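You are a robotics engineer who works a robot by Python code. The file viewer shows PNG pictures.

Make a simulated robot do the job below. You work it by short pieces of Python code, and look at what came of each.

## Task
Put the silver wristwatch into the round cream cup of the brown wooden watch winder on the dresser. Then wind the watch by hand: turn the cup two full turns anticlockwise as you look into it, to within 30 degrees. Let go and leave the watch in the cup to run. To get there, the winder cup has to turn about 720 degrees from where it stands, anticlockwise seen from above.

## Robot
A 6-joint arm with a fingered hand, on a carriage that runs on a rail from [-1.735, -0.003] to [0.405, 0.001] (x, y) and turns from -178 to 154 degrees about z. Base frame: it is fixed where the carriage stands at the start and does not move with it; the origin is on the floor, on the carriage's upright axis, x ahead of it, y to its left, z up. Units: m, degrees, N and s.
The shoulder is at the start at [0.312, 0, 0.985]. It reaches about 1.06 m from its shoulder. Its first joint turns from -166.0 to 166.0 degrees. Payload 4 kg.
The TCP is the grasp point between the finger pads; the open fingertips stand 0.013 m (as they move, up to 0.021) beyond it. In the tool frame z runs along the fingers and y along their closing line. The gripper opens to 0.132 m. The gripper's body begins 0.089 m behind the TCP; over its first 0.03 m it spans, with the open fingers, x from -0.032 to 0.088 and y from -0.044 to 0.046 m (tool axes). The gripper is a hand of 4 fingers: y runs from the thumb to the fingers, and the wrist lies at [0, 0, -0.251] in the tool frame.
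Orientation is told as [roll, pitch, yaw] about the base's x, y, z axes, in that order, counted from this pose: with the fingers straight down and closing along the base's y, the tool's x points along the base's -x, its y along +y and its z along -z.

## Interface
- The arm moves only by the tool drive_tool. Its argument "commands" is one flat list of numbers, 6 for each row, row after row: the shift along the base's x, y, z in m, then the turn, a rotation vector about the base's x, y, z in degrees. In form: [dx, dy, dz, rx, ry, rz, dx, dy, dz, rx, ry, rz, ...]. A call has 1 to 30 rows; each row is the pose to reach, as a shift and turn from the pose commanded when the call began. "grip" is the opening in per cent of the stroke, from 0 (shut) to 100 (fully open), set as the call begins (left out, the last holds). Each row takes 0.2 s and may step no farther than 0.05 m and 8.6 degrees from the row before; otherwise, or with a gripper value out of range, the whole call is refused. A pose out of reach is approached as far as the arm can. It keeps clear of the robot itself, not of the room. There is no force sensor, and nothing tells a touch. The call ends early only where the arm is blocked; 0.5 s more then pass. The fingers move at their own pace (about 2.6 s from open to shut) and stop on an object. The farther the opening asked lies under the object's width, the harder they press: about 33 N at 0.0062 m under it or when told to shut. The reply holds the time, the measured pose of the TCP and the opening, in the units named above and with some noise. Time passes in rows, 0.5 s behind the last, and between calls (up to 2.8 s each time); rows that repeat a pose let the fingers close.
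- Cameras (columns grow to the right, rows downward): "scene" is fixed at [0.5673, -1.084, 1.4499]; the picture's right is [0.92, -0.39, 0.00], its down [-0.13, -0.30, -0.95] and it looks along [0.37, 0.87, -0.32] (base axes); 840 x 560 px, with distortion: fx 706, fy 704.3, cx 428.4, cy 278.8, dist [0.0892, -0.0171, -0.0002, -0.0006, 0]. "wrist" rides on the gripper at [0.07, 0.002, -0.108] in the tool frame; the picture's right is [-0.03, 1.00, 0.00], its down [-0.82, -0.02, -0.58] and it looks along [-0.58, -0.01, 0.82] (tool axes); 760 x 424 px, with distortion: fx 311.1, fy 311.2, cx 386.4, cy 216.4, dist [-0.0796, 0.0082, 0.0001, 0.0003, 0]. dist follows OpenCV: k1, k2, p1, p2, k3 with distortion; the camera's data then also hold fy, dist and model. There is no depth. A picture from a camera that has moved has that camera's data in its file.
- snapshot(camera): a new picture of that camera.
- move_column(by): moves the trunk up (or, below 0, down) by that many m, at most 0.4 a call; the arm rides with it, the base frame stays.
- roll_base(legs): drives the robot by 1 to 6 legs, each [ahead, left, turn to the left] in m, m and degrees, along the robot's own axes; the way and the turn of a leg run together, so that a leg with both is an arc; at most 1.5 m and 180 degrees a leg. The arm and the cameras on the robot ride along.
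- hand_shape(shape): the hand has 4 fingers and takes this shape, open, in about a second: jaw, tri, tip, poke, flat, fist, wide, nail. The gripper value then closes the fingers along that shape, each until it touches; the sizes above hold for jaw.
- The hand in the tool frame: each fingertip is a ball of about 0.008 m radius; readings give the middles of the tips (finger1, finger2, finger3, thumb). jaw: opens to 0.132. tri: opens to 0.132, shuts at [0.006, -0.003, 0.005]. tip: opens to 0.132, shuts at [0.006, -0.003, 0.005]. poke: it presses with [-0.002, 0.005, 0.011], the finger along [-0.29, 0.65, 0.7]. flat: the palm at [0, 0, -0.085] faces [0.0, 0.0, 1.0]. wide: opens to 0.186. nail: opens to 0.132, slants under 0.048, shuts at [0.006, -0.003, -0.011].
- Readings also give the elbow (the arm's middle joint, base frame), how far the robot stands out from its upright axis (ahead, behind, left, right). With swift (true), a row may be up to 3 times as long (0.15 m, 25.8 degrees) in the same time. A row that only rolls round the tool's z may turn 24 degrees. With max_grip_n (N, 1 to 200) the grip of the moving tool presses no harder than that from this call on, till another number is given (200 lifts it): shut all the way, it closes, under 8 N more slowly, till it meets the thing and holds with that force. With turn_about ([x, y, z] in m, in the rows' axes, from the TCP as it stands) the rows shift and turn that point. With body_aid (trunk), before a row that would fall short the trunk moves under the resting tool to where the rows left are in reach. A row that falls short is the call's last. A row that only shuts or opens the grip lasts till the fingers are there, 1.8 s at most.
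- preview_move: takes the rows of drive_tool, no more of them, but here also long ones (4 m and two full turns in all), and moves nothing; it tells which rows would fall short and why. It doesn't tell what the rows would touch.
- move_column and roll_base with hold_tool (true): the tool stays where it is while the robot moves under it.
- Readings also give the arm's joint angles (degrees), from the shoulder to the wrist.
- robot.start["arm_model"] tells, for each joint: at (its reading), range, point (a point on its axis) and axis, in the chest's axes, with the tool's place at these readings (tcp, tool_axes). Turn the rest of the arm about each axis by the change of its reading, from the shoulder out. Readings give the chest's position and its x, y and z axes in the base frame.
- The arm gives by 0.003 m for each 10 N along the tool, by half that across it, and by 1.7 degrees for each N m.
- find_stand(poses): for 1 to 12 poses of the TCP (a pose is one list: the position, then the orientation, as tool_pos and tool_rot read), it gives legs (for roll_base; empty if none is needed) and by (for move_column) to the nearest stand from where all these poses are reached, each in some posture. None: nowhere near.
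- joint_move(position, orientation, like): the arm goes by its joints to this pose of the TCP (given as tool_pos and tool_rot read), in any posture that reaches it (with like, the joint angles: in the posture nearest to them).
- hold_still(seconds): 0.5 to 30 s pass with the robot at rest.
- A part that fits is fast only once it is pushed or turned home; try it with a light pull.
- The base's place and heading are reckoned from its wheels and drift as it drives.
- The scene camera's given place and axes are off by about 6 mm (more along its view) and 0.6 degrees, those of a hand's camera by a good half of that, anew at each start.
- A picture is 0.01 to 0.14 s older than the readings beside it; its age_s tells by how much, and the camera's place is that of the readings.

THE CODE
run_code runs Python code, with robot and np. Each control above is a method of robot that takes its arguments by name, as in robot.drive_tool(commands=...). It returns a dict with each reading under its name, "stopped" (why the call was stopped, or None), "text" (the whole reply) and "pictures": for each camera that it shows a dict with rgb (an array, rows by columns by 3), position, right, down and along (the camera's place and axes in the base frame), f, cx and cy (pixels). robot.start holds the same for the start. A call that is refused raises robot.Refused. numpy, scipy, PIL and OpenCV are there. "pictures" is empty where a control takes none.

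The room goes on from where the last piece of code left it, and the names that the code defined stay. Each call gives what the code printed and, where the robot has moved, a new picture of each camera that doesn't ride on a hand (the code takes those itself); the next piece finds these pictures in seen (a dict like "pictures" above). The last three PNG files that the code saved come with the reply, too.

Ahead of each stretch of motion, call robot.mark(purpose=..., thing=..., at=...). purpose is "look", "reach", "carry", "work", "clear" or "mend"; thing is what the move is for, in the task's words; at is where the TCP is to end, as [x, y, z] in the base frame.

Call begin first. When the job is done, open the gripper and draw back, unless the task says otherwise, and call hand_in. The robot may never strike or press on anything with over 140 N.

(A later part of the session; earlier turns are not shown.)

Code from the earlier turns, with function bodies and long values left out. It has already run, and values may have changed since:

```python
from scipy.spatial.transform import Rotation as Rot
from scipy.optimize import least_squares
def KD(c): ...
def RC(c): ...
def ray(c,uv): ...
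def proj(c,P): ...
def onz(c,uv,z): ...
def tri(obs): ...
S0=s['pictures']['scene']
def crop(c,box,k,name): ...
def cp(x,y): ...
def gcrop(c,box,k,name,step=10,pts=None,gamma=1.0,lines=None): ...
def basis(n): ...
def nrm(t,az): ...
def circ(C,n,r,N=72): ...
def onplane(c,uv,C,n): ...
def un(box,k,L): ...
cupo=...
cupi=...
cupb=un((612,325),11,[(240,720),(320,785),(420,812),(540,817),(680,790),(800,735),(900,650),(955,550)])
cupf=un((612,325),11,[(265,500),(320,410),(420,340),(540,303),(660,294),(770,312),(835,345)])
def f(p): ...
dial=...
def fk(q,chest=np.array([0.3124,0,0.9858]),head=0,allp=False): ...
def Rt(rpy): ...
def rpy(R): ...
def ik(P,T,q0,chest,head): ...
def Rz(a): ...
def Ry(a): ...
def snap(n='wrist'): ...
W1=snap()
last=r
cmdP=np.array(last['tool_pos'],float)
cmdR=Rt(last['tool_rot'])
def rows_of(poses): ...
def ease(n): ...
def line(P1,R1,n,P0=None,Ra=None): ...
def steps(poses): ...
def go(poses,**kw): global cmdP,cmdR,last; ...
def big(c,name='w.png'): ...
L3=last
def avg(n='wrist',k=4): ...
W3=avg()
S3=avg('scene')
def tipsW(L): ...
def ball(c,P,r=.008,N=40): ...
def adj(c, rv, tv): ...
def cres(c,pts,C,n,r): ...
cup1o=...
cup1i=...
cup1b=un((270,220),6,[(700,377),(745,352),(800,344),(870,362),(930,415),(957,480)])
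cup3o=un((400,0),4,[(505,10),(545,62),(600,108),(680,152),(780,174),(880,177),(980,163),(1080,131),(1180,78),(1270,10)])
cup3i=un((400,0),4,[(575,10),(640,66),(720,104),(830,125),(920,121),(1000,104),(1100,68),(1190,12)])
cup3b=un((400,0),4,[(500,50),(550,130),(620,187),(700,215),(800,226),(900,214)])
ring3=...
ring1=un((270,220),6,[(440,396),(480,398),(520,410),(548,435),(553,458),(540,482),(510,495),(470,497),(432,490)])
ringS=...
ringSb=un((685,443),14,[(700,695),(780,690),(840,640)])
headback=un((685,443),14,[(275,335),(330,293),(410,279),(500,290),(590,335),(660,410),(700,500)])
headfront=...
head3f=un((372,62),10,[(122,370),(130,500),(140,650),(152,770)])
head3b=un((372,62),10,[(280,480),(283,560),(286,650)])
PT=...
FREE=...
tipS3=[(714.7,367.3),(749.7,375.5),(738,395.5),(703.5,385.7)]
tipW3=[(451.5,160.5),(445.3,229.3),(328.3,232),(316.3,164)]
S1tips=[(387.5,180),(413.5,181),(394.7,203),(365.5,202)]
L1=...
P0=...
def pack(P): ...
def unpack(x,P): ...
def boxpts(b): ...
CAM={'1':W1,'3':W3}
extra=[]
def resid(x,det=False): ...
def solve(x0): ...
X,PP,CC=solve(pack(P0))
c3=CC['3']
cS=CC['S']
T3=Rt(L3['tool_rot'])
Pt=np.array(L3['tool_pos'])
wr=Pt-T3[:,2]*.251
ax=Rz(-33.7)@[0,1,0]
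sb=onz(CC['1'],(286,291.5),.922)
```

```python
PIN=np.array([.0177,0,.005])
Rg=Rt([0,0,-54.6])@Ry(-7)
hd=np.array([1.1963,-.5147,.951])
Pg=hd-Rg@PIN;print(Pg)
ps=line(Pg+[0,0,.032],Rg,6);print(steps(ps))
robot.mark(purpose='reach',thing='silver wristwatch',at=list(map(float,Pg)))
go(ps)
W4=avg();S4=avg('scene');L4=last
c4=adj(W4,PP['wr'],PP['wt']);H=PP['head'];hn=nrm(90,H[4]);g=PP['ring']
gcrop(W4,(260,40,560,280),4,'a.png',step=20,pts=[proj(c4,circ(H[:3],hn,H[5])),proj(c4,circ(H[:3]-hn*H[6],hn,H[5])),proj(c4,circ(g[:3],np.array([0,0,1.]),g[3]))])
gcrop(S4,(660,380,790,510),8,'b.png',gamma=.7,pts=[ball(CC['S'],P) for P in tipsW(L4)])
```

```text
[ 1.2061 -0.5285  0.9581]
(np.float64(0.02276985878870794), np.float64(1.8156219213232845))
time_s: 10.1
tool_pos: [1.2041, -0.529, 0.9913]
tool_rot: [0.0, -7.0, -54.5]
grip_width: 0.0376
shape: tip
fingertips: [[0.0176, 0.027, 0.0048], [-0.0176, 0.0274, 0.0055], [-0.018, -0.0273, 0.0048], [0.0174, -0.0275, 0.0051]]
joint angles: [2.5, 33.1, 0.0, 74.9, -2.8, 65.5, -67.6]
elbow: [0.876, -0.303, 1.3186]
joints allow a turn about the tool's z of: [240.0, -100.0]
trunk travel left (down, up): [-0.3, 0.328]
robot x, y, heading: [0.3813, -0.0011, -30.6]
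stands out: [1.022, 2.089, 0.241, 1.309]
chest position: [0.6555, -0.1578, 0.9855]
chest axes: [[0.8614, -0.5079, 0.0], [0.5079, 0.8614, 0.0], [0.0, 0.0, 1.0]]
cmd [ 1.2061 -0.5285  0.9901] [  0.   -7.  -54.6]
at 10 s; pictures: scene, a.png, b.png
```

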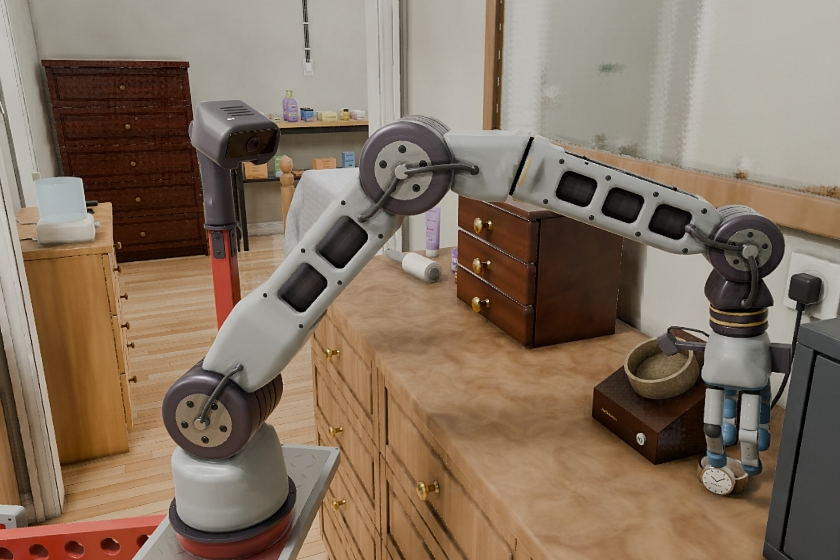

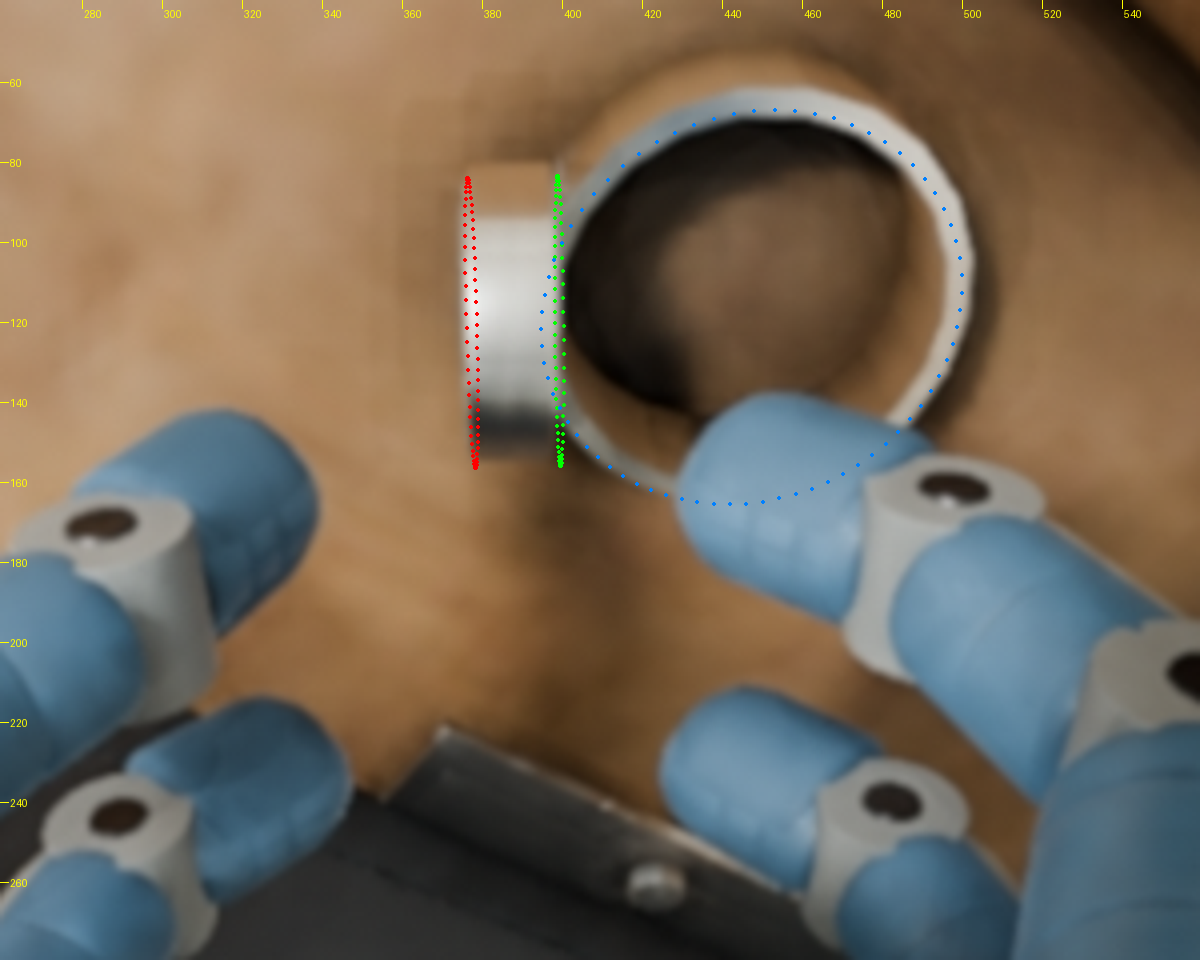

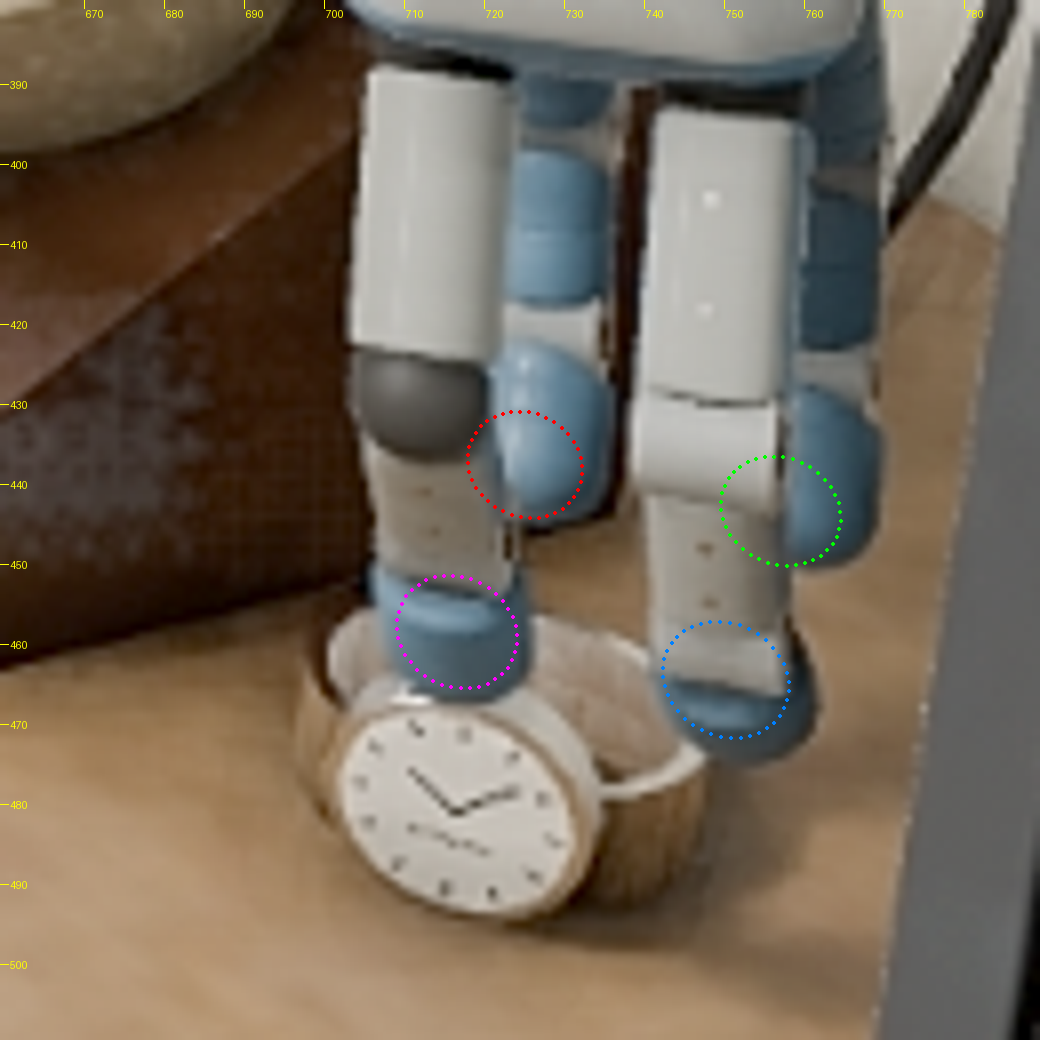

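```python
CAM['4']=W4
ring4=un((260,40),4,[(597,195),(650,142),(710,112),(780,101),(850,115),(910,155),(948,215),(961,275),(950,340),(915,400),(655,480),(610,452),(580,420)])
FREE['brk'].append(('4',(370.3,221.8)))
head4f=un((260,40),4,[(464,230),(463,300),(466,380),(470,430)]);head4b=un((260,40),4,[(563,280),(562,310),(563,350)])
def sil(c,H,hn,vs):
    Q=proj(c,circ(H[:3]-hn*H[6]/2,hn,H[5],240)); return np.array([Q[:,1].min()-vs[0],Q[:,1].max()-vs[1]])
def e4(p,c):
    g=p['ring'];up=np.array([0,0,1.]);H=p['head'];hn=nrm(H[3],H[4])
    return {'ring4':cres(c['4'],ring4,g[:3],up,g[3])*.6,
     'head4':np.r_[[((onplane(c['4'],uv,H[:3]+up*.014,up)-H[:3])@hn)*1800 for uv in head4f],[((onplane(c['4'],uv,H[:3]+up*.016,up)-H[:3])@hn+H[6])*1800 for uv in head4b]]*.6,
     'sil':np.r_[sil(c['4'],H,hn,(80,153.5)),sil(c['3'],H,hn,(92.5,140))]*.7,
     'headz':np.array([(H[2]-H[5]-p['box'][2])*1000,(g[2]-g[4]-p['box'][2])*300,np.cross(g[:3]-H[:3],hn)[2]*1000]),
     'tipS4':(proj(c['S'],tipsW(L4))-[(725.8,438),(759,443.3),(752.2,466.8),(716.5,459.5)]).ravel()*.5}
extra[:]=[e4]
X,PP,CC=solve(X)
```

```text
wr [-0.2051  0.0898  0.2511] +- [0.0675 0.0883 0.152 ]
wt [-0.0014  0.0007 -0.0065] +- [0.0007 0.0005 0.0008]
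sr [-0.3026 -0.3162  0.0753] +- [0.2196 0.2384 0.0995]
st [-0.0025 -0.0067  0.0075] +- [0.004  0.0038 0.0018]
box [ 1.1657 -0.3704  0.9211  0.2902  0.1381  0.1399  0.0472  0.1221] +- [0.0008 0.0007 0.0009 0.1808 0.0006 0.0008 0.0008 0.0008]
cup [  1.2156  -0.3692   1.0359  28.6026 178.4956   0.0473   0.0418   0.0314
   0.0261] +- [0.0008 0.0008 0.0008 0.6461 1.1345 0.0003 0.0003 0.0009 0.0011]
ring [ 1.2215 -0.4961  0.9402  0.0272  0.0188] +- [0.0007 0.0006 0.0008 0.0002 0.0011]
head [  1.191   -0.5172   0.9395  90.843  214.943    0.0186   0.0115   0.0169] +- [0.0008 0.0006 0.0008 2.2662 0.8209 0.0002 0.0004 0.0004]
brk [ 1.2352 -0.595   0.923 ] +- [0.0013 0.0018 0.0025]
btn [ 1.1618 -0.4117  0.9447] +- [0.0012 0.0011 0.0013]
dot [ 1.2276 -0.3698  1.012 ] +- [0.0013 0.0012 0.0012]
prior [-0.4  0.2  0.4 -0.3  0.1 -1.3 -0.3 -0.3  0.1 -0.2 -0.4  0.5]
fl [-0.1 -0.2  0.2 -0.5]
flt [-0.  -0.1 -0.5  0.1]
frt [ 0.3  0.2 -0.6 -0.1  0.4 -0.4]
fr [ 0.3  0.2  0.1 -0.2]
br [-0.  -0.5]
bl [ 0.1 -1.4]
brt [ 0.6 -0.1  0.1  0.3 -0.2 -0.1]
blt [-0.1  0.4 -0.2  0.9]
brk [-0.2  0.3 -0.2  0.1  0.2 -0.1]
btn [ 0.2 -0.2 -0.1 -0.4]
dot [-0.3  0.3  0.1  0.5]
cupS 0.23
cup1 0.28
cup3 0.26
ring 0.26
head 0.18
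head3 [ 0.3  0.3  0.2 -0.1  0.2  0.2  0.2]
headz [-0.2  0.1 -0.2]
tipS [ 0.7  0.2 -0.9  0.1  0.1 -1.2  0.6 -0.4  0.  -0.1 -0.7 -0.1 -0.1  0.1
  0.1  0.3]
tipW [-0.9  0.6 -0.8 -0.4  0.6 -0.2  0.9  0.3]
ring4 [-0.6  0.1  0.4  0.5  0.4  0.1 -0.2 -0.1 -0.2 -0.5 -0.2 -0.4 -0.5]
head4 [-0.3  0.2  0.2 -0.1 -0.1 -0.  -0.3]
sil [ 1.   0.8  0.  -0.5]
tipS4 [-0.  -0.3 -0.6 -0.1 -0.6 -1.3  0.5 -0.6]
at 10 s; pictures: none, as the robot has not moved
```

```python
hd=np.array([1.1957,-.5139,.9503]);Pg=hd-Rg@PIN
robot.mark(purpose='reach',thing='silver wristwatch',at=list(map(float,Pg)))
go(line(Pg+[.0015,.0005,-.0005],Rg,4))
T=tipsW(last);print('pinch mid',(T[0]+T[3])/2-hd)
if np.linalg.norm((T[0]+T[3])/2-hd)<.003:
    go([(cmdP,cmdR)],grip=0,max_grip_n=20)
W5=avg(k=2);S5=avg('scene',2);L5=last
gcrop(W5,(260,40,560,280),4,'a.png',step=20)
gcrop(S5,(660,380,790,510),8,'b.png',gamma=.7)
```

```text
time_s: 11.3
tool_pos: [1.2081, -0.5275, 0.9568]
tool_rot: [0.0, -7.0, -54.5]
grip_width: 0.0376
shape: tip
fingertips: [[0.0176, 0.027, 0.0048], [-0.0176, 0.0274, 0.0055], [-0.018, -0.0273, 0.0048], [0.0174, -0.0275, 0.0051]]
joint angles: [2.4, 34.5, 0.0, 77.8, -2.9, 61.1, -67.2]
elbow: [0.8846, -0.3065, 1.3111]
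joints allow a turn about the tool's z of: [240.0, -100.0]
trunk travel left (down, up): [-0.3, 0.328]
robot x, y, heading: [0.3813, -0.0011, -30.6]
stands out: [1.023, 2.089, 0.241, 1.309]
chest position: [0.6555, -0.1578, 0.9855]
chest axes: [[0.8614, -0.5079, 0.0], [0.5079, 0.8614, 0.0], [0.0, 0.0, 1.0]]
cmd [ 1.207  -0.5272  0.9569] [  0.   -7.  -54.6]
pinch mid [ 0.0025 -0.0001 -0.0005]
time_s: 13.2
tool_pos: [1.208, -0.5275, 0.9571]
tool_rot: [0.0, -7.0, -54.5]
grip_width: 0.0069
shape: tip
fingertips: [[0.018, 0.0136, 0.0048], [-0.0176, 0.0073, 0.0051], [-0.0181, -0.0069, 0.0052], [0.0182, -0.0134, 0.0046]]
joint angles: [2.4, 34.5, 0.0, 77.8, -2.9, 61.2, -67.2]
elbow: [0.8842, -0.3048, 1.3133]
joints allow a turn about the tool's z of: [240.0, -100.0]
trunk travel left (down, up): [-0.3, 0.328]
robot x, y, heading: [0.3813, -0.0011, -30.6]
stands out: [1.018, 2.089, 0.241, 1.309]
chest position: [0.6555, -0.1579, 0.9855]
chest axes: [[0.8614, -0.5079, 0.0], [0.5079, 0.8614, 0.0], [0.0, 0.0, 1.0]]
cmd [ 1.207  -0.5272  0.9569] [  0.   -7.  -54.6]
at 13 s; pictures: scene, a.png, b.png
```

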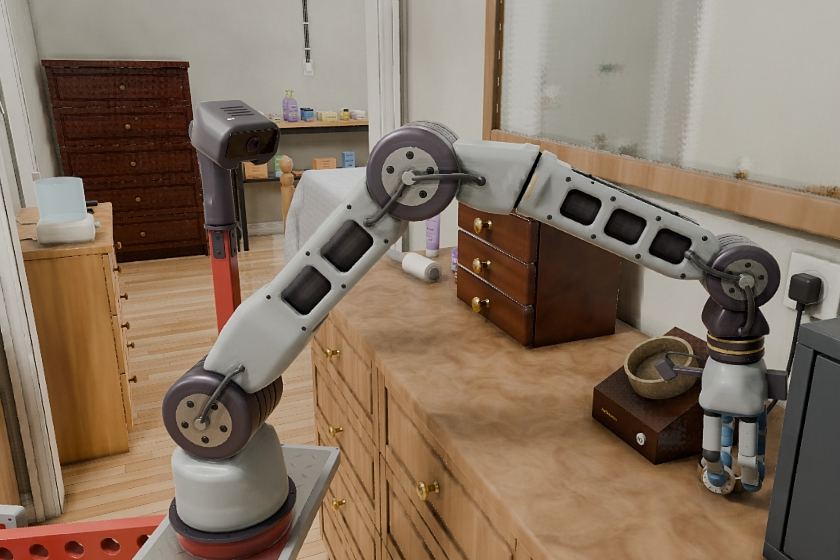

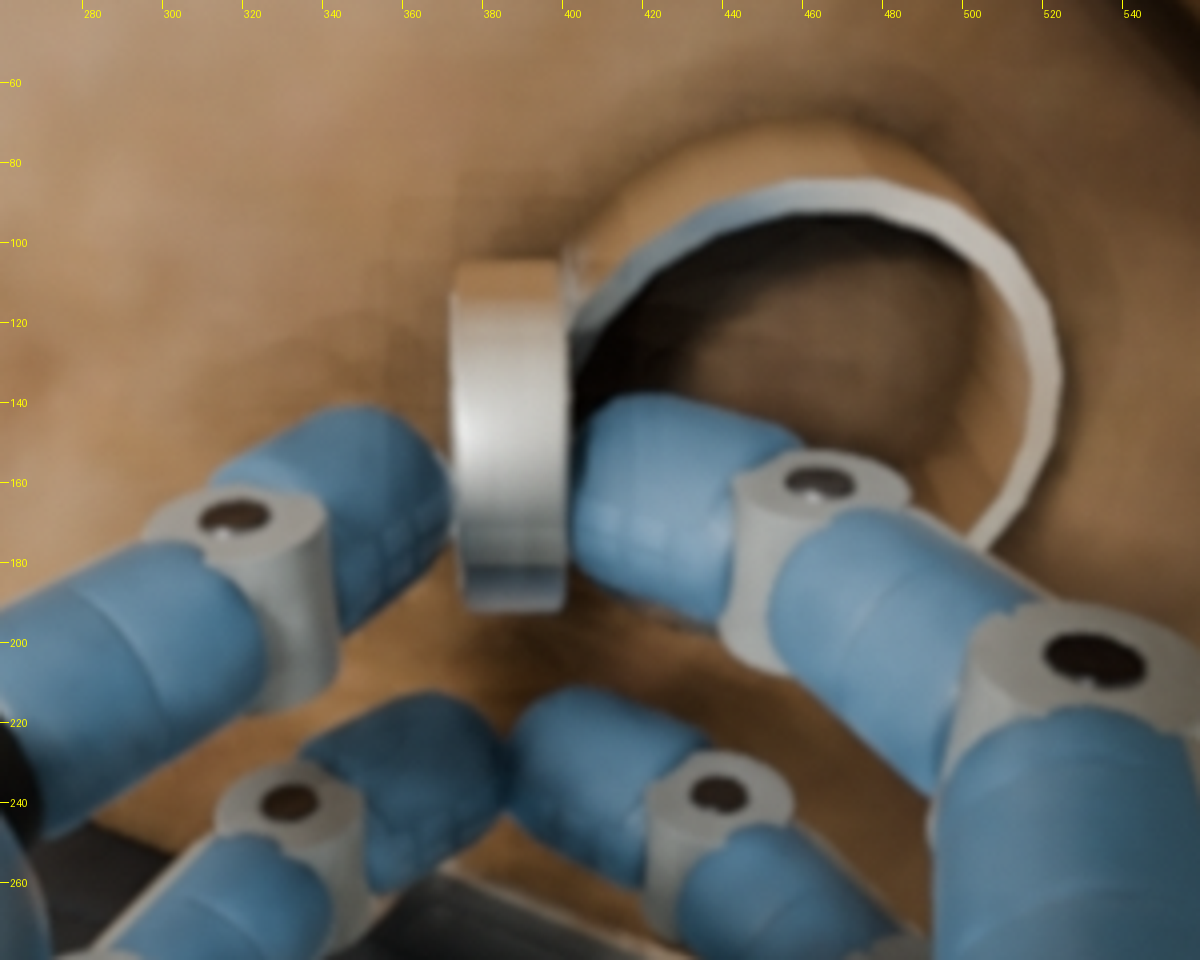

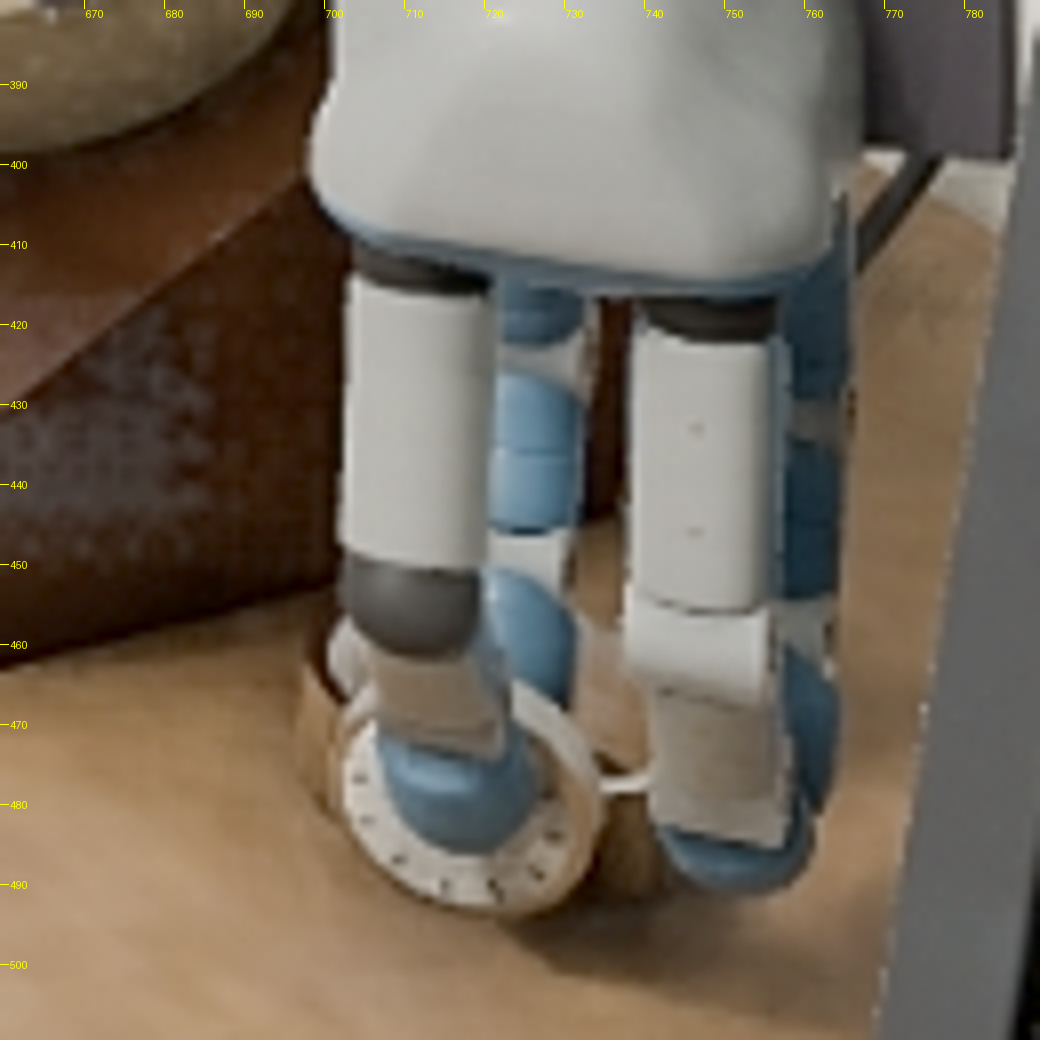

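```python
robot.mark(purpose='carry',thing='silver wristwatch',at=[1.195,-0.388,1.03])
go(line(cmdP+[0,0,.045],Rg,5))
W6=avg(k=2);S6=avg('scene',2);L6=last
gcrop(W6,(260,40,560,280),4,'a.png',step=20)
gcrop(S6,(660,360,790,510),7,'b.png',gamma=.7)
```

```text
time_s: 14.9
tool_pos: [1.2075, -0.529, 1.0022]
tool_rot: [0.0, -7.0, -54.5]
grip_width: 0.0043
shape: tip
fingertips: [[0.0182, 0.0113, 0.0037], [-0.0178, 0.0048, 0.006], [-0.0176, -0.0061, 0.005], [0.0179, -0.0093, 0.0035]]
joint angles: [2.4, 33.0, 0.0, 73.4, -2.8, 67.1, -67.5]
elbow: [0.8775, -0.3016, 1.3216]
joints allow a turn about the tool's z of: [240.0, -100.0]
trunk travel left (down, up): [-0.3, 0.328]
robot x, y, heading: [0.3813, -0.0011, -30.6]
stands out: [1.018, 2.089, 0.241, 1.309]
chest position: [0.6555, -0.1579, 0.9855]
chest axes: [[0.8614, -0.5079, 0.0], [0.5079, 0.8614, 0.0], [0.0, 0.0, 1.0]]
cmd [ 1.207  -0.5272  1.0019] [  0.   -7.  -54.6]
at 15 s; pictures: scene, a.png, b.png
```

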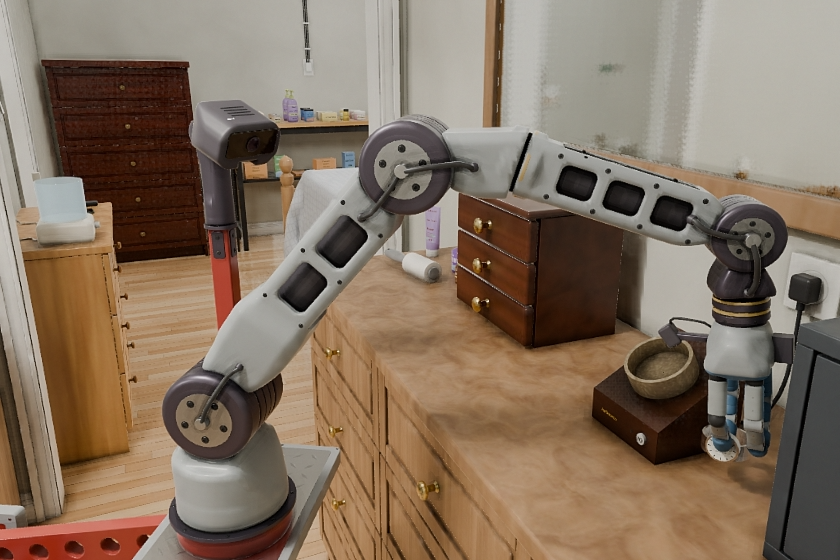

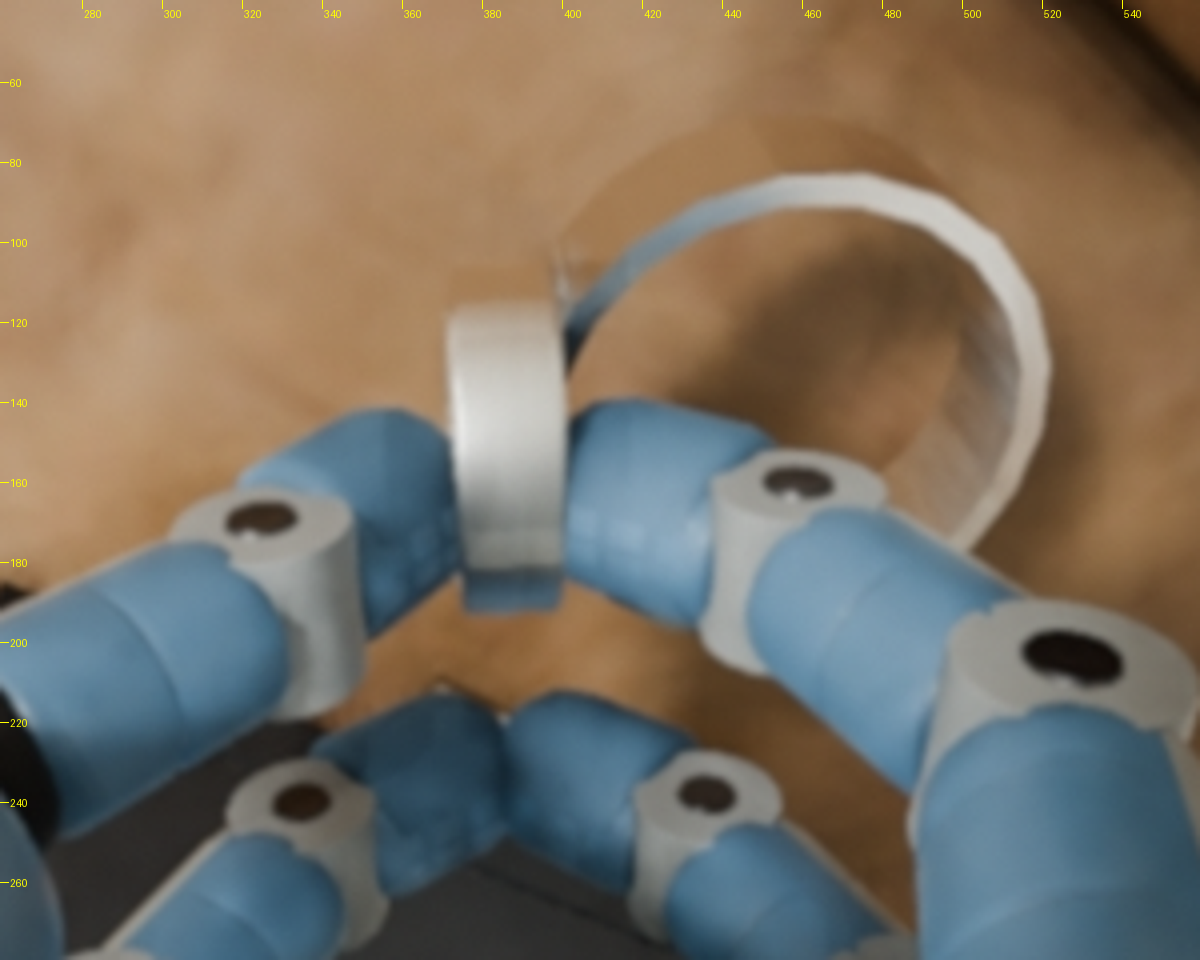

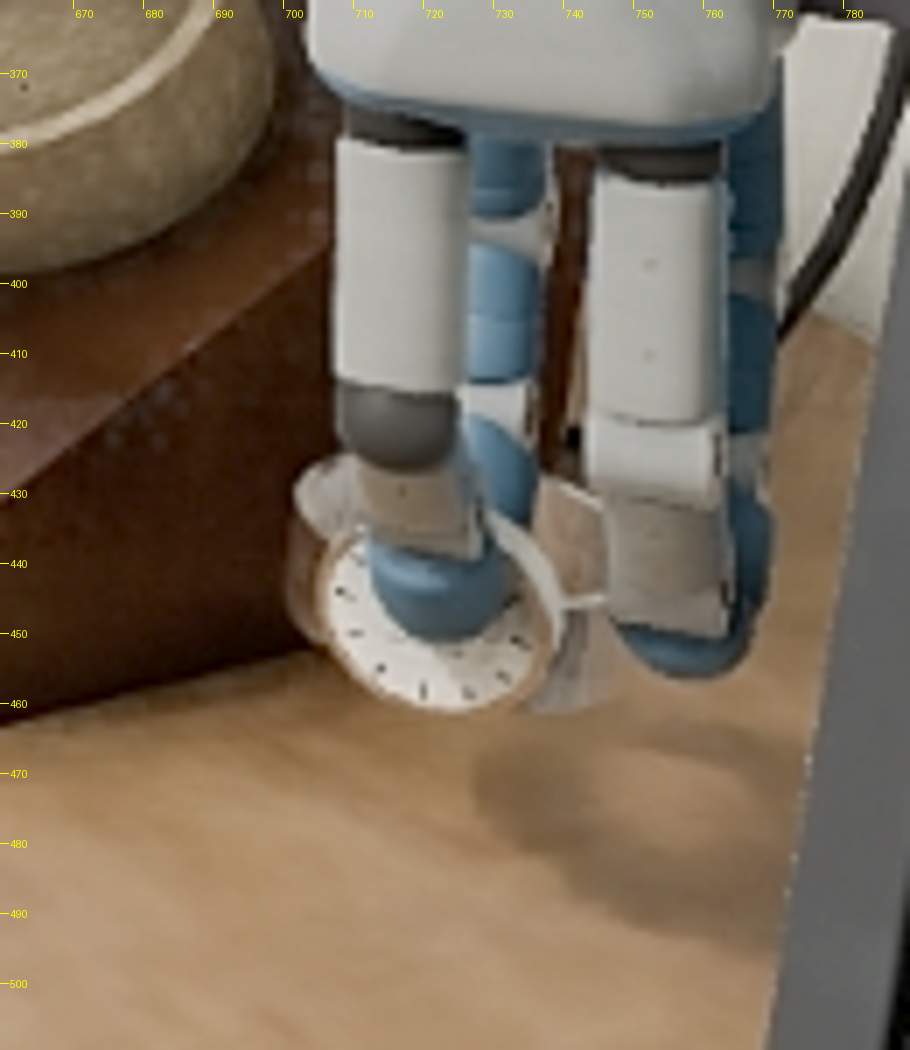

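```python
C=PP['cup'][:3].copy(); b=PP['box']; slope=np.degrees(np.arctan2(b[7]-b[6],b[5])); print('slope',slope)
RCUP=Rz(0.2)@Ry(-28.3); n=RCUP[:,2]; u=RCUP[:,0]; v=RCUP[:,1]
Rp=RCUP@Rt([0,0,-90])@Ry(-7)
pin_f=C+n*.0075-u*.022
Pp=pin_f-Rp@PIN; Ppre=Pp+n*.04
# watch points in the tool frame
T5=Rt(L5['tool_rot']);H=PP['head'];hn=nrm(90,H[4]);g=PP['ring'];up=np.array([0,0,1.])
WP=np.vstack([circ(H[:3],hn,H[5],24),circ(H[:3]-hn*H[6],hn,H[5],24),circ(g[:3],up,.029,24),circ(g[:3]-up*.021,up,.029,24)])
WT=(WP-np.array(L5['tool_pos'])+[.0015,0,0])@T5
HP=np.array([[x,y,z] for x in(-.028,.028) for y,z in[(-.02,.013),(.02,.013),(-.06,-.045),(.06,-.045)]]+[[x,y,z] for x in(.06,.092) for y in(-.025,.025) for z in(-.09,-.125)]+[[-.058,0,-.095]])
def clear(Q):
    q=(Q-C)@RCUP; rad=np.hypot(q[:,0],q[:,1])
    dc=np.hypot(np.maximum(rad-.0473,0),np.maximum(q[:,2],0))
    dbx=np.maximum(np.abs(Q[:,0]-1.2357)-.07,0);dby=np.maximum(np.abs(Q[:,1]+.3704)-.069,0);dbz=np.maximum(q[:,2]+.038,0)
    db=np.sqrt(dbx**2+dby**2+dbz**2)
    ds=np.sqrt(np.maximum(1.15-Q[:,0],0)**2+np.maximum(Q[:,1]+.62,0)**2+np.maximum(Q[:,2]-1.195,0)**2)
    return np.round([dc.min(),db.min(),ds.min()],3)
def bez(ctrl,R1,n):
    from math import comb
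    ctrl=np.array(ctrl);m=len(ctrl)-1;rv=Rot.from_matrix(R1@cmdR.T).as_rotvec()
    return [(sum(comb(m,i)*t**i*(1-t)**(m-i)*ctrl[i] for i in range(m+1)),Rot.from_rotvec(rv*t).as_matrix()@cmdR) for t in ease(n)]
ps=bez([cmdP,cmdP+[-.015,0,.085],Ppre+[-.015,-.06,.035],Ppre],Rp,13);print(steps(ps),Ppre,Pp)
for P,R in ps: print(P,clear(WT@R.T+P),clear(HP@R.T+P))
print(robot.preview_move(commands=rows_of(ps))['text'])
```

```text
slope 28.19419611275317
(np.float64(0.02219292251927649), np.float64(5.289314022286084)) [ 1.1704 -0.3863  1.0736] [ 1.1894 -0.3862  1.0384]
[ 1.2063 -0.5272  1.0059] [0.052 0.027 0.088] [0.052 0.047 0.04 ]
[ 1.2041 -0.5264  1.0167] [0.051 0.027 0.089] [0.055 0.055 0.042]
[ 1.2002 -0.5233  1.032 ] [0.048 0.024 0.093] [0.061 0.057 0.046]
[ 1.1947 -0.5165  1.049 ] [0.041 0.025 0.1  ] [0.068 0.062 0.055]
[ 1.188  -0.5049  1.0651] [0.031 0.033 0.112] [0.06  0.069 0.07 ]
[ 1.1808 -0.4887  1.078 ] [0.02  0.044 0.129] [0.054 0.076 0.084]
[ 1.1744 -0.4692  1.0863] [0.021 0.055 0.147] [0.051 0.085 0.103]
[ 1.1697 -0.4482  1.0895] [0.025 0.062 0.166] [0.052 0.09  0.123]
[ 1.1672 -0.428   1.0884] [0.026 0.064 0.184] [0.052 0.09  0.144]
[ 1.167  -0.4106  1.0844] [0.025 0.063 0.2  ] [0.049 0.087 0.163]
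[ 1.1682 -0.3974  1.0793] [0.021 0.059 0.212] [0.044 0.082 0.177]
[ 1.1697 -0.3891  1.0752] [0.018 0.056 0.219] [0.04  0.078 0.186]
[ 1.1704 -0.3863  1.0736] [0.017 0.055 0.222] [0.038 0.076 0.19 ]
every row is in reach
fingertips at the last pose, as now bent (base frame): [[1.183, -0.37, 1.073], [1.177, -0.406, 1.074], [1.168, -0.406, 1.069], [1.166, -0.37, 1.064]]
at 15 s; pictures: scene
```

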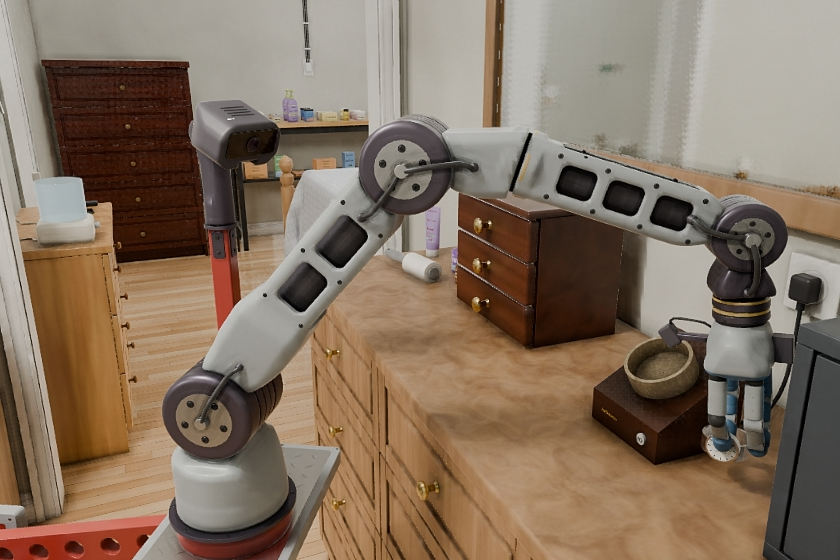

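```python
robot.mark(purpose='carry',thing='silver wristwatch',at=list(map(float,Pp)))
go(ps)
W7=avg();S7=avg('scene');L7=last
c7=adj(W7,PP['wr'],PP['wt']);cp_=PP['cup']
gcrop(W7,(240,0,620,300),3,'a.png',step=20,pts=[proj(c7,circ(C,n,cp_[5])),proj(c7,circ(C,n,cp_[6])),proj(c7,circ(C-n*cp_[8],n,cp_[6])),proj(c7,WT@Rt(L7['tool_rot']).T+L7['tool_pos'])])
gcrop(S7,(580,270,730,420),7,'b.png',gamma=.7)
```

```text
time_s: 17.8
tool_pos: [1.1717, -0.3872, 1.0736]
tool_rot: [28.2, -6.2, -93.2]
grip_width: 0.0043
shape: tip
fingertips: [[0.0182, 0.0113, 0.0037], [-0.0178, 0.0048, 0.006], [-0.0176, -0.0061, 0.005], [0.0179, -0.0093, 0.0035]]
joint angles: [-4.0, 5.9, 0.0, 107.0, 9.0, 39.2, -30.4]
elbow: [0.7276, -0.1927, 1.4022]
joints allow a turn about the tool's z of: [200.0, -140.0]
trunk travel left (down, up): [-0.3, 0.328]
robot x, y, heading: [0.3813, -0.0011, -30.6]
stands out: [0.908, 2.089, 0.241, 1.309]
chest position: [0.6555, -0.1579, 0.9855]
chest axes: [[0.8614, -0.5079, 0.0], [0.5079, 0.8614, 0.0], [0.0, 0.0, 1.0]]
cmd [ 1.1704 -0.3863  1.0736] [ 28.4793  -6.1599 -93.1315]
at 18 s; pictures: scene, a.png, b.png
```

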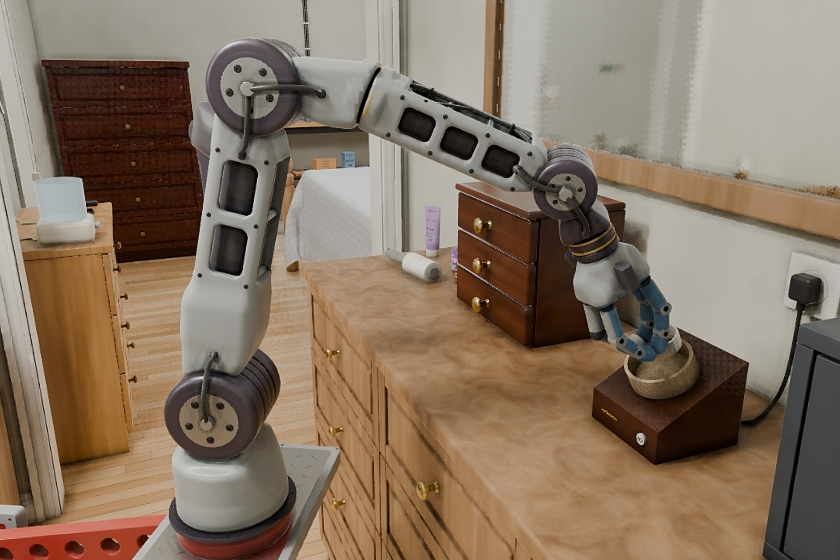

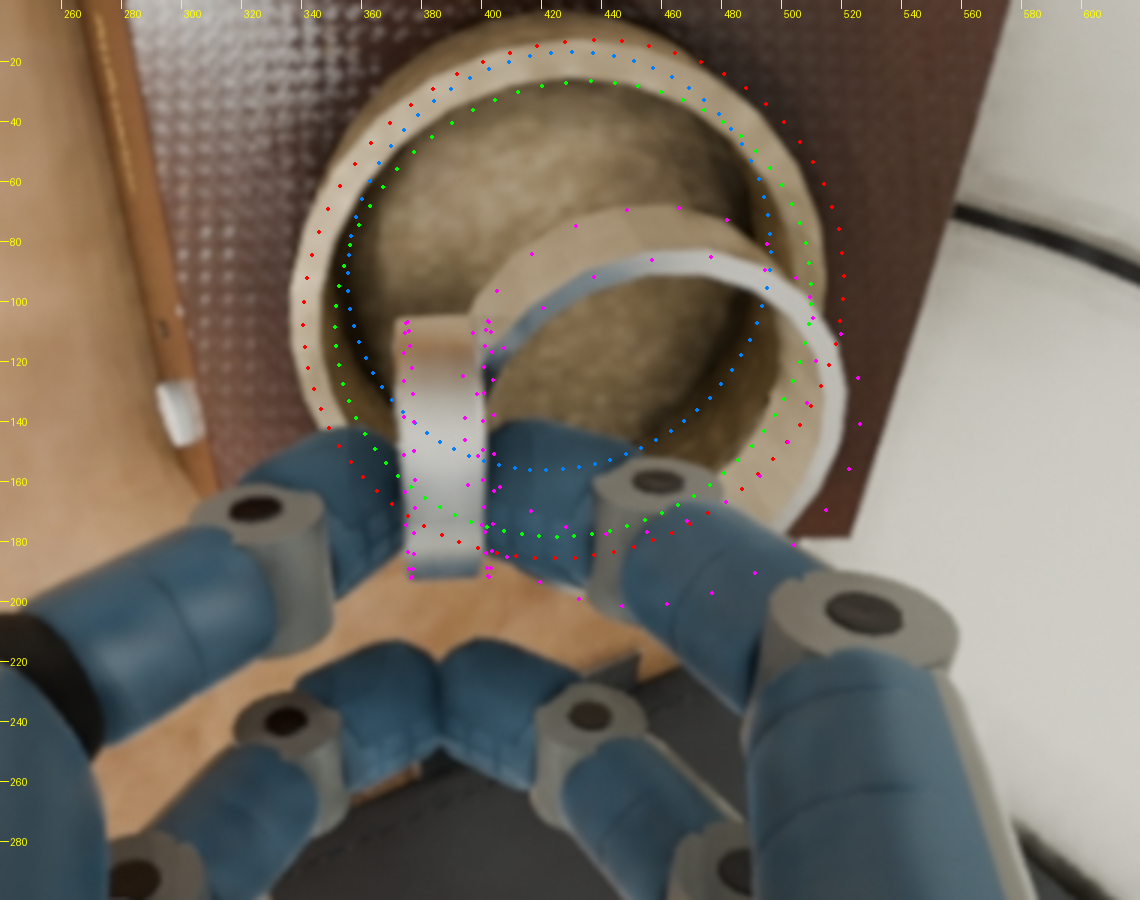

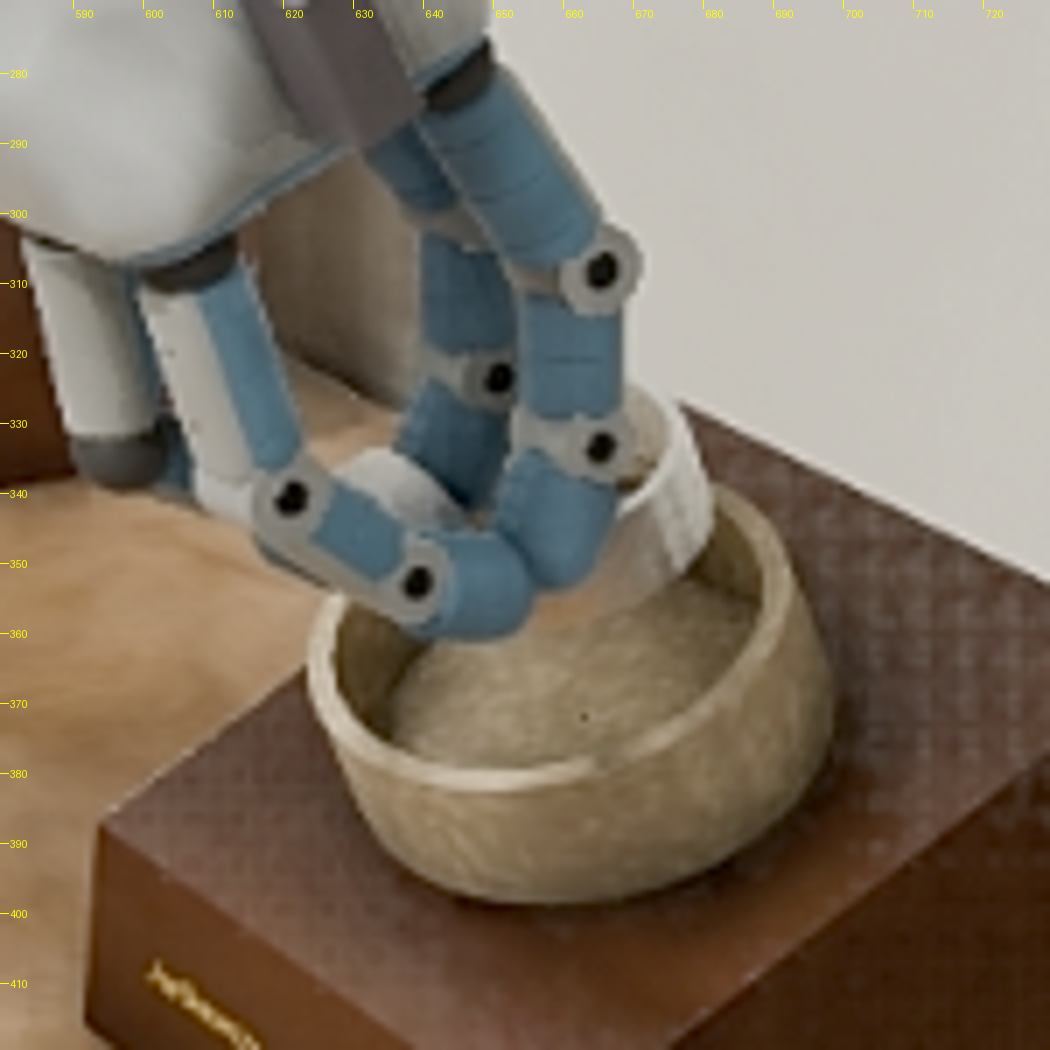

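```python
CAM['7']=W7
cup7o=un((240,0),3,[(318,420),(297,375),(289,315),(298,250),(322,190),(365,130),(425,80),(500,48),(575,38),(650,48),(720,77),(775,125),(812,190),(825,260)])
cup7i=un((240,0),3,[(348,410),(329,370),(322,315),(330,255),(352,205),(390,155),(440,115),(505,88),(575,79),(640,88),(700,113),(748,155),(780,210),(794,265)])
PT['brt'].append(('7',un((240,0),3,[(851,537)])[0]))
FREE['btn'].append(('7',un((240,0),3,[(166,415)])[0]))
def e7(p,c):
    C=p['cup'][:3];n=nrm(*p['cup'][3:5]);ro,ri,h,dp=p['cup'][5:];b=p['box']
    return {'cup7':np.r_[cres(c['7'],cup7o,C,n,ro),cres(c['7'],cup7i,C,n,ri)]*.6,'tilt':np.array([p['cup'][3]-np.degrees(np.arctan2(b[7]-b[6],b[5])),p['cup'][4]-180-b[3]])*3}
extra[:]=[e4,e7]
X,PP,CC=solve(X)
# held watch in tool frame
ring7=un((240,0),3,[(500,350),(545,305),(600,275),(660,262),(720,264),(775,287),(815,330),(835,390),(830,450),(800,515)])
ring7b=un((240,0),3,[(480,290),(530,243),(600,212),(660,204),(720,213),(760,237)])
c7=CC['7'];T7=Rt(L7['tool_rot']);P7=np.array(L7['tool_pos'])
def fw(x):
    nn=Rot.from_rotvec(np.radians(x[3]*u+x[4]*v)).apply(n)
    return np.r_[cres(c7,ring7,x[:3],nn,.0272),cres(c7,ring7b,x[:3]-nn*.019,nn,.029),x[3]/3,x[4]/3]
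r=least_squares(fw,np.r_[(WT[48:72]@T7.T+P7).mean(0),0,0],x_scale='jac');print(r.x,r.fun.round(1))
C=PP['cup'][:3].copy();print('ring top centre in cup frame',(r.x[:3]-C)@RCUP);print('tips',(tipsW(L7)-C)@RCUP)
```

```text
wr [-0.2518  0.1194  0.479 ] +- [0.0636 0.0822 0.1464]
wt [ 0.0003 -0.0009 -0.0065] +- [0.0005 0.0005 0.0008]
sr [-0.1446  0.0793 -0.0355] +- [0.2158 0.2174 0.1005]
st [ 0.0034 -0.0091  0.0063] +- [0.0037 0.0037 0.0017]
box [ 1.1658 -0.3683  0.919   0.4851  0.1384  0.1401  0.0472  0.1223] +- [0.0007 0.0006 0.0008 0.1811 0.0006 0.0006 0.0007 0.0007]
cup [  1.2156  -0.3672   1.034   28.2304 180.434    0.0472   0.0416   0.0317
   0.0264] +- [0.0004 0.0005 0.0006 0.3272 0.2674 0.0001 0.0001 0.0009 0.001 ]
ring [ 1.2221 -0.4942  0.9382  0.0273  0.0188] +- [0.0005 0.0005 0.0008 0.0002 0.0011]
head [  1.1917  -0.5155   0.9375  91.0001 215.1607   0.0187   0.0116   0.017 ] +- [0.0006 0.0006 0.0007 2.2571 0.8188 0.0002 0.0004 0.0004]
brk [ 1.2358 -0.593   0.9217] +- [0.0012 0.0018 0.0026]
btn [ 1.1611 -0.4094  0.9424] +- [0.0007 0.0007 0.0009]
dot [ 1.2279 -0.3675  1.0099] +- [0.0012 0.0011 0.0012]
prior [-0.4  0.2  0.8  0.1 -0.2 -1.3 -0.1  0.1 -0.   0.2 -0.6  0.4]
fl [ 0.1 -0.2  0.3 -0.5]
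flt [ 0.  -0.1 -0.5  0. ]
frt [ 0.1  0.3 -0.6 -0.2  0.4 -0.2]
fr [ 0.2  0.2  0.2 -0.3]
br [ 0.2 -0.8]
bl [ 0.2 -1.3]
brt [ 0.5 -0.2 -0.   0.3 -0.7 -0.5  0.7  0.2]
blt [-0.   0.1 -0.2  0.9]
brk [-0.2  0.4 -0.1  0.1  0.1 -0.2]
btn [-0.6 -0.  -0.2 -0.9  0.5  0.1]
dot [-0.2  0.3  0.1  0.5]
cupS 0.26
cup1 0.31
cup3 0.36
ring 0.24
head 0.2
head3 [0.3 0.3 0.3 0.  0.2 0.2 0.2]
headz [-0.1  0.1 -0.1]
tipS [ 1.  -0.  -0.6 -0.1  0.2 -1.4  0.8 -0.6  0.4 -0.1 -0.4 -0.1 -0.1  0.2
  0.2  0.4]
tipW [-2.   1.8 -1.8  0.8 -0.4  0.8 -0.2  1.4]
ring4 [-0.7 -0.1  0.2  0.4  0.3  0.1 -0.2  0.  -0.1 -0.4 -0.1 -0.3 -0.4]
head4 [-0.3  0.2  0.2 -0.1 -0.2 -0.1 -0.3]
sil [ 0.9  0.7  0.1 -0.3]
tipS4 [ 0.4 -0.6 -0.2 -0.3 -0.3 -1.5  0.8 -0.8]
cup7 0.34
tilt [ 0.2 -0.2]
[ 1.2065 -0.3675  1.0723 -0.0427  0.6472] [-0.4 -0.2 -0.  -0.1  0.6  0.5 -0.4 -1.  -0.6  1.   0.8 -0.1 -0.9 -0.5
  0.8  0.7 -0.   0.2]
ring top centre in cup frame [ 0.0101 -0.0002  0.0381]
tips [[-0.0087 -0.0022  0.0498]
 [-0.0152 -0.0382  0.0519]
 [-0.0261 -0.0379  0.053 ]
 [-0.0293 -0.0025  0.0501]]
at 18 s; pictures: none, as the robot has not moved
```

```python
RCUP=Rz(0.4)@Ry(-28.25); n=RCUP[:,2]; u=RCUP[:,0]; v=RCUP[:,1]
tgt=cmdP-n*.0428-u*.0012+v*.0005
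robot.mark(purpose='carry',thing='silver wristwatch',at=list(map(float,tgt)))
go(line(tgt,cmdR,6))
W8=avg();S8=avg('scene');L8=last
print('tips',(tipsW(L8)-C)@RCUP)
c8=adj(W8,PP['wr'],PP['wt']);cp_=PP['cup']
gcrop(W8,(240,0,620,300),3,'a.png',step=20,pts=[proj(c8,circ(C,n,cp_[5])),proj(c8,circ(C,n,cp_[6]))])
gcrop(S8,(580,270,730,420),7,'b.png',gamma=.7)
```

```text
time_s: 19.4
tool_pos: [1.1892, -0.3867, 1.0366]
tool_rot: [28.2, -6.2, -93.2]
grip_width: 0.0043
shape: tip
fingertips: [[0.0182, 0.0113, 0.0037], [-0.0178, 0.0048, 0.006], [-0.0176, -0.0061, 0.005], [0.0179, -0.0093, 0.0035]]
joint angles: [-5.1, 9.7, 0.0, 108.2, 9.4, 34.1, -30.3]
elbow: [0.7546, -0.2079, 1.3985]
joints allow a turn about the tool's z of: [200.0, -140.0]
trunk travel left (down, up): [-0.3, 0.328]
robot x, y, heading: [0.3813, -0.0011, -30.6]
stands out: [0.923, 2.089, 0.241, 1.309]
chest position: [0.6555, -0.1578, 0.9855]
chest axes: [[0.8614, -0.5079, 0.0], [0.5079, 0.8614, 0.0], [0.0, 0.0, 1.0]]
cmd [ 1.1896 -0.3857  1.0353] [ 28.4793  -6.1599 -93.1315]
tips [[-0.0108 -0.0017  0.0089]
 [-0.0175 -0.0377  0.0111]
 [-0.0284 -0.0373  0.0121]
 [-0.0314 -0.0019  0.0092]]
at 19 s; pictures: scene, a.png, b.png
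```

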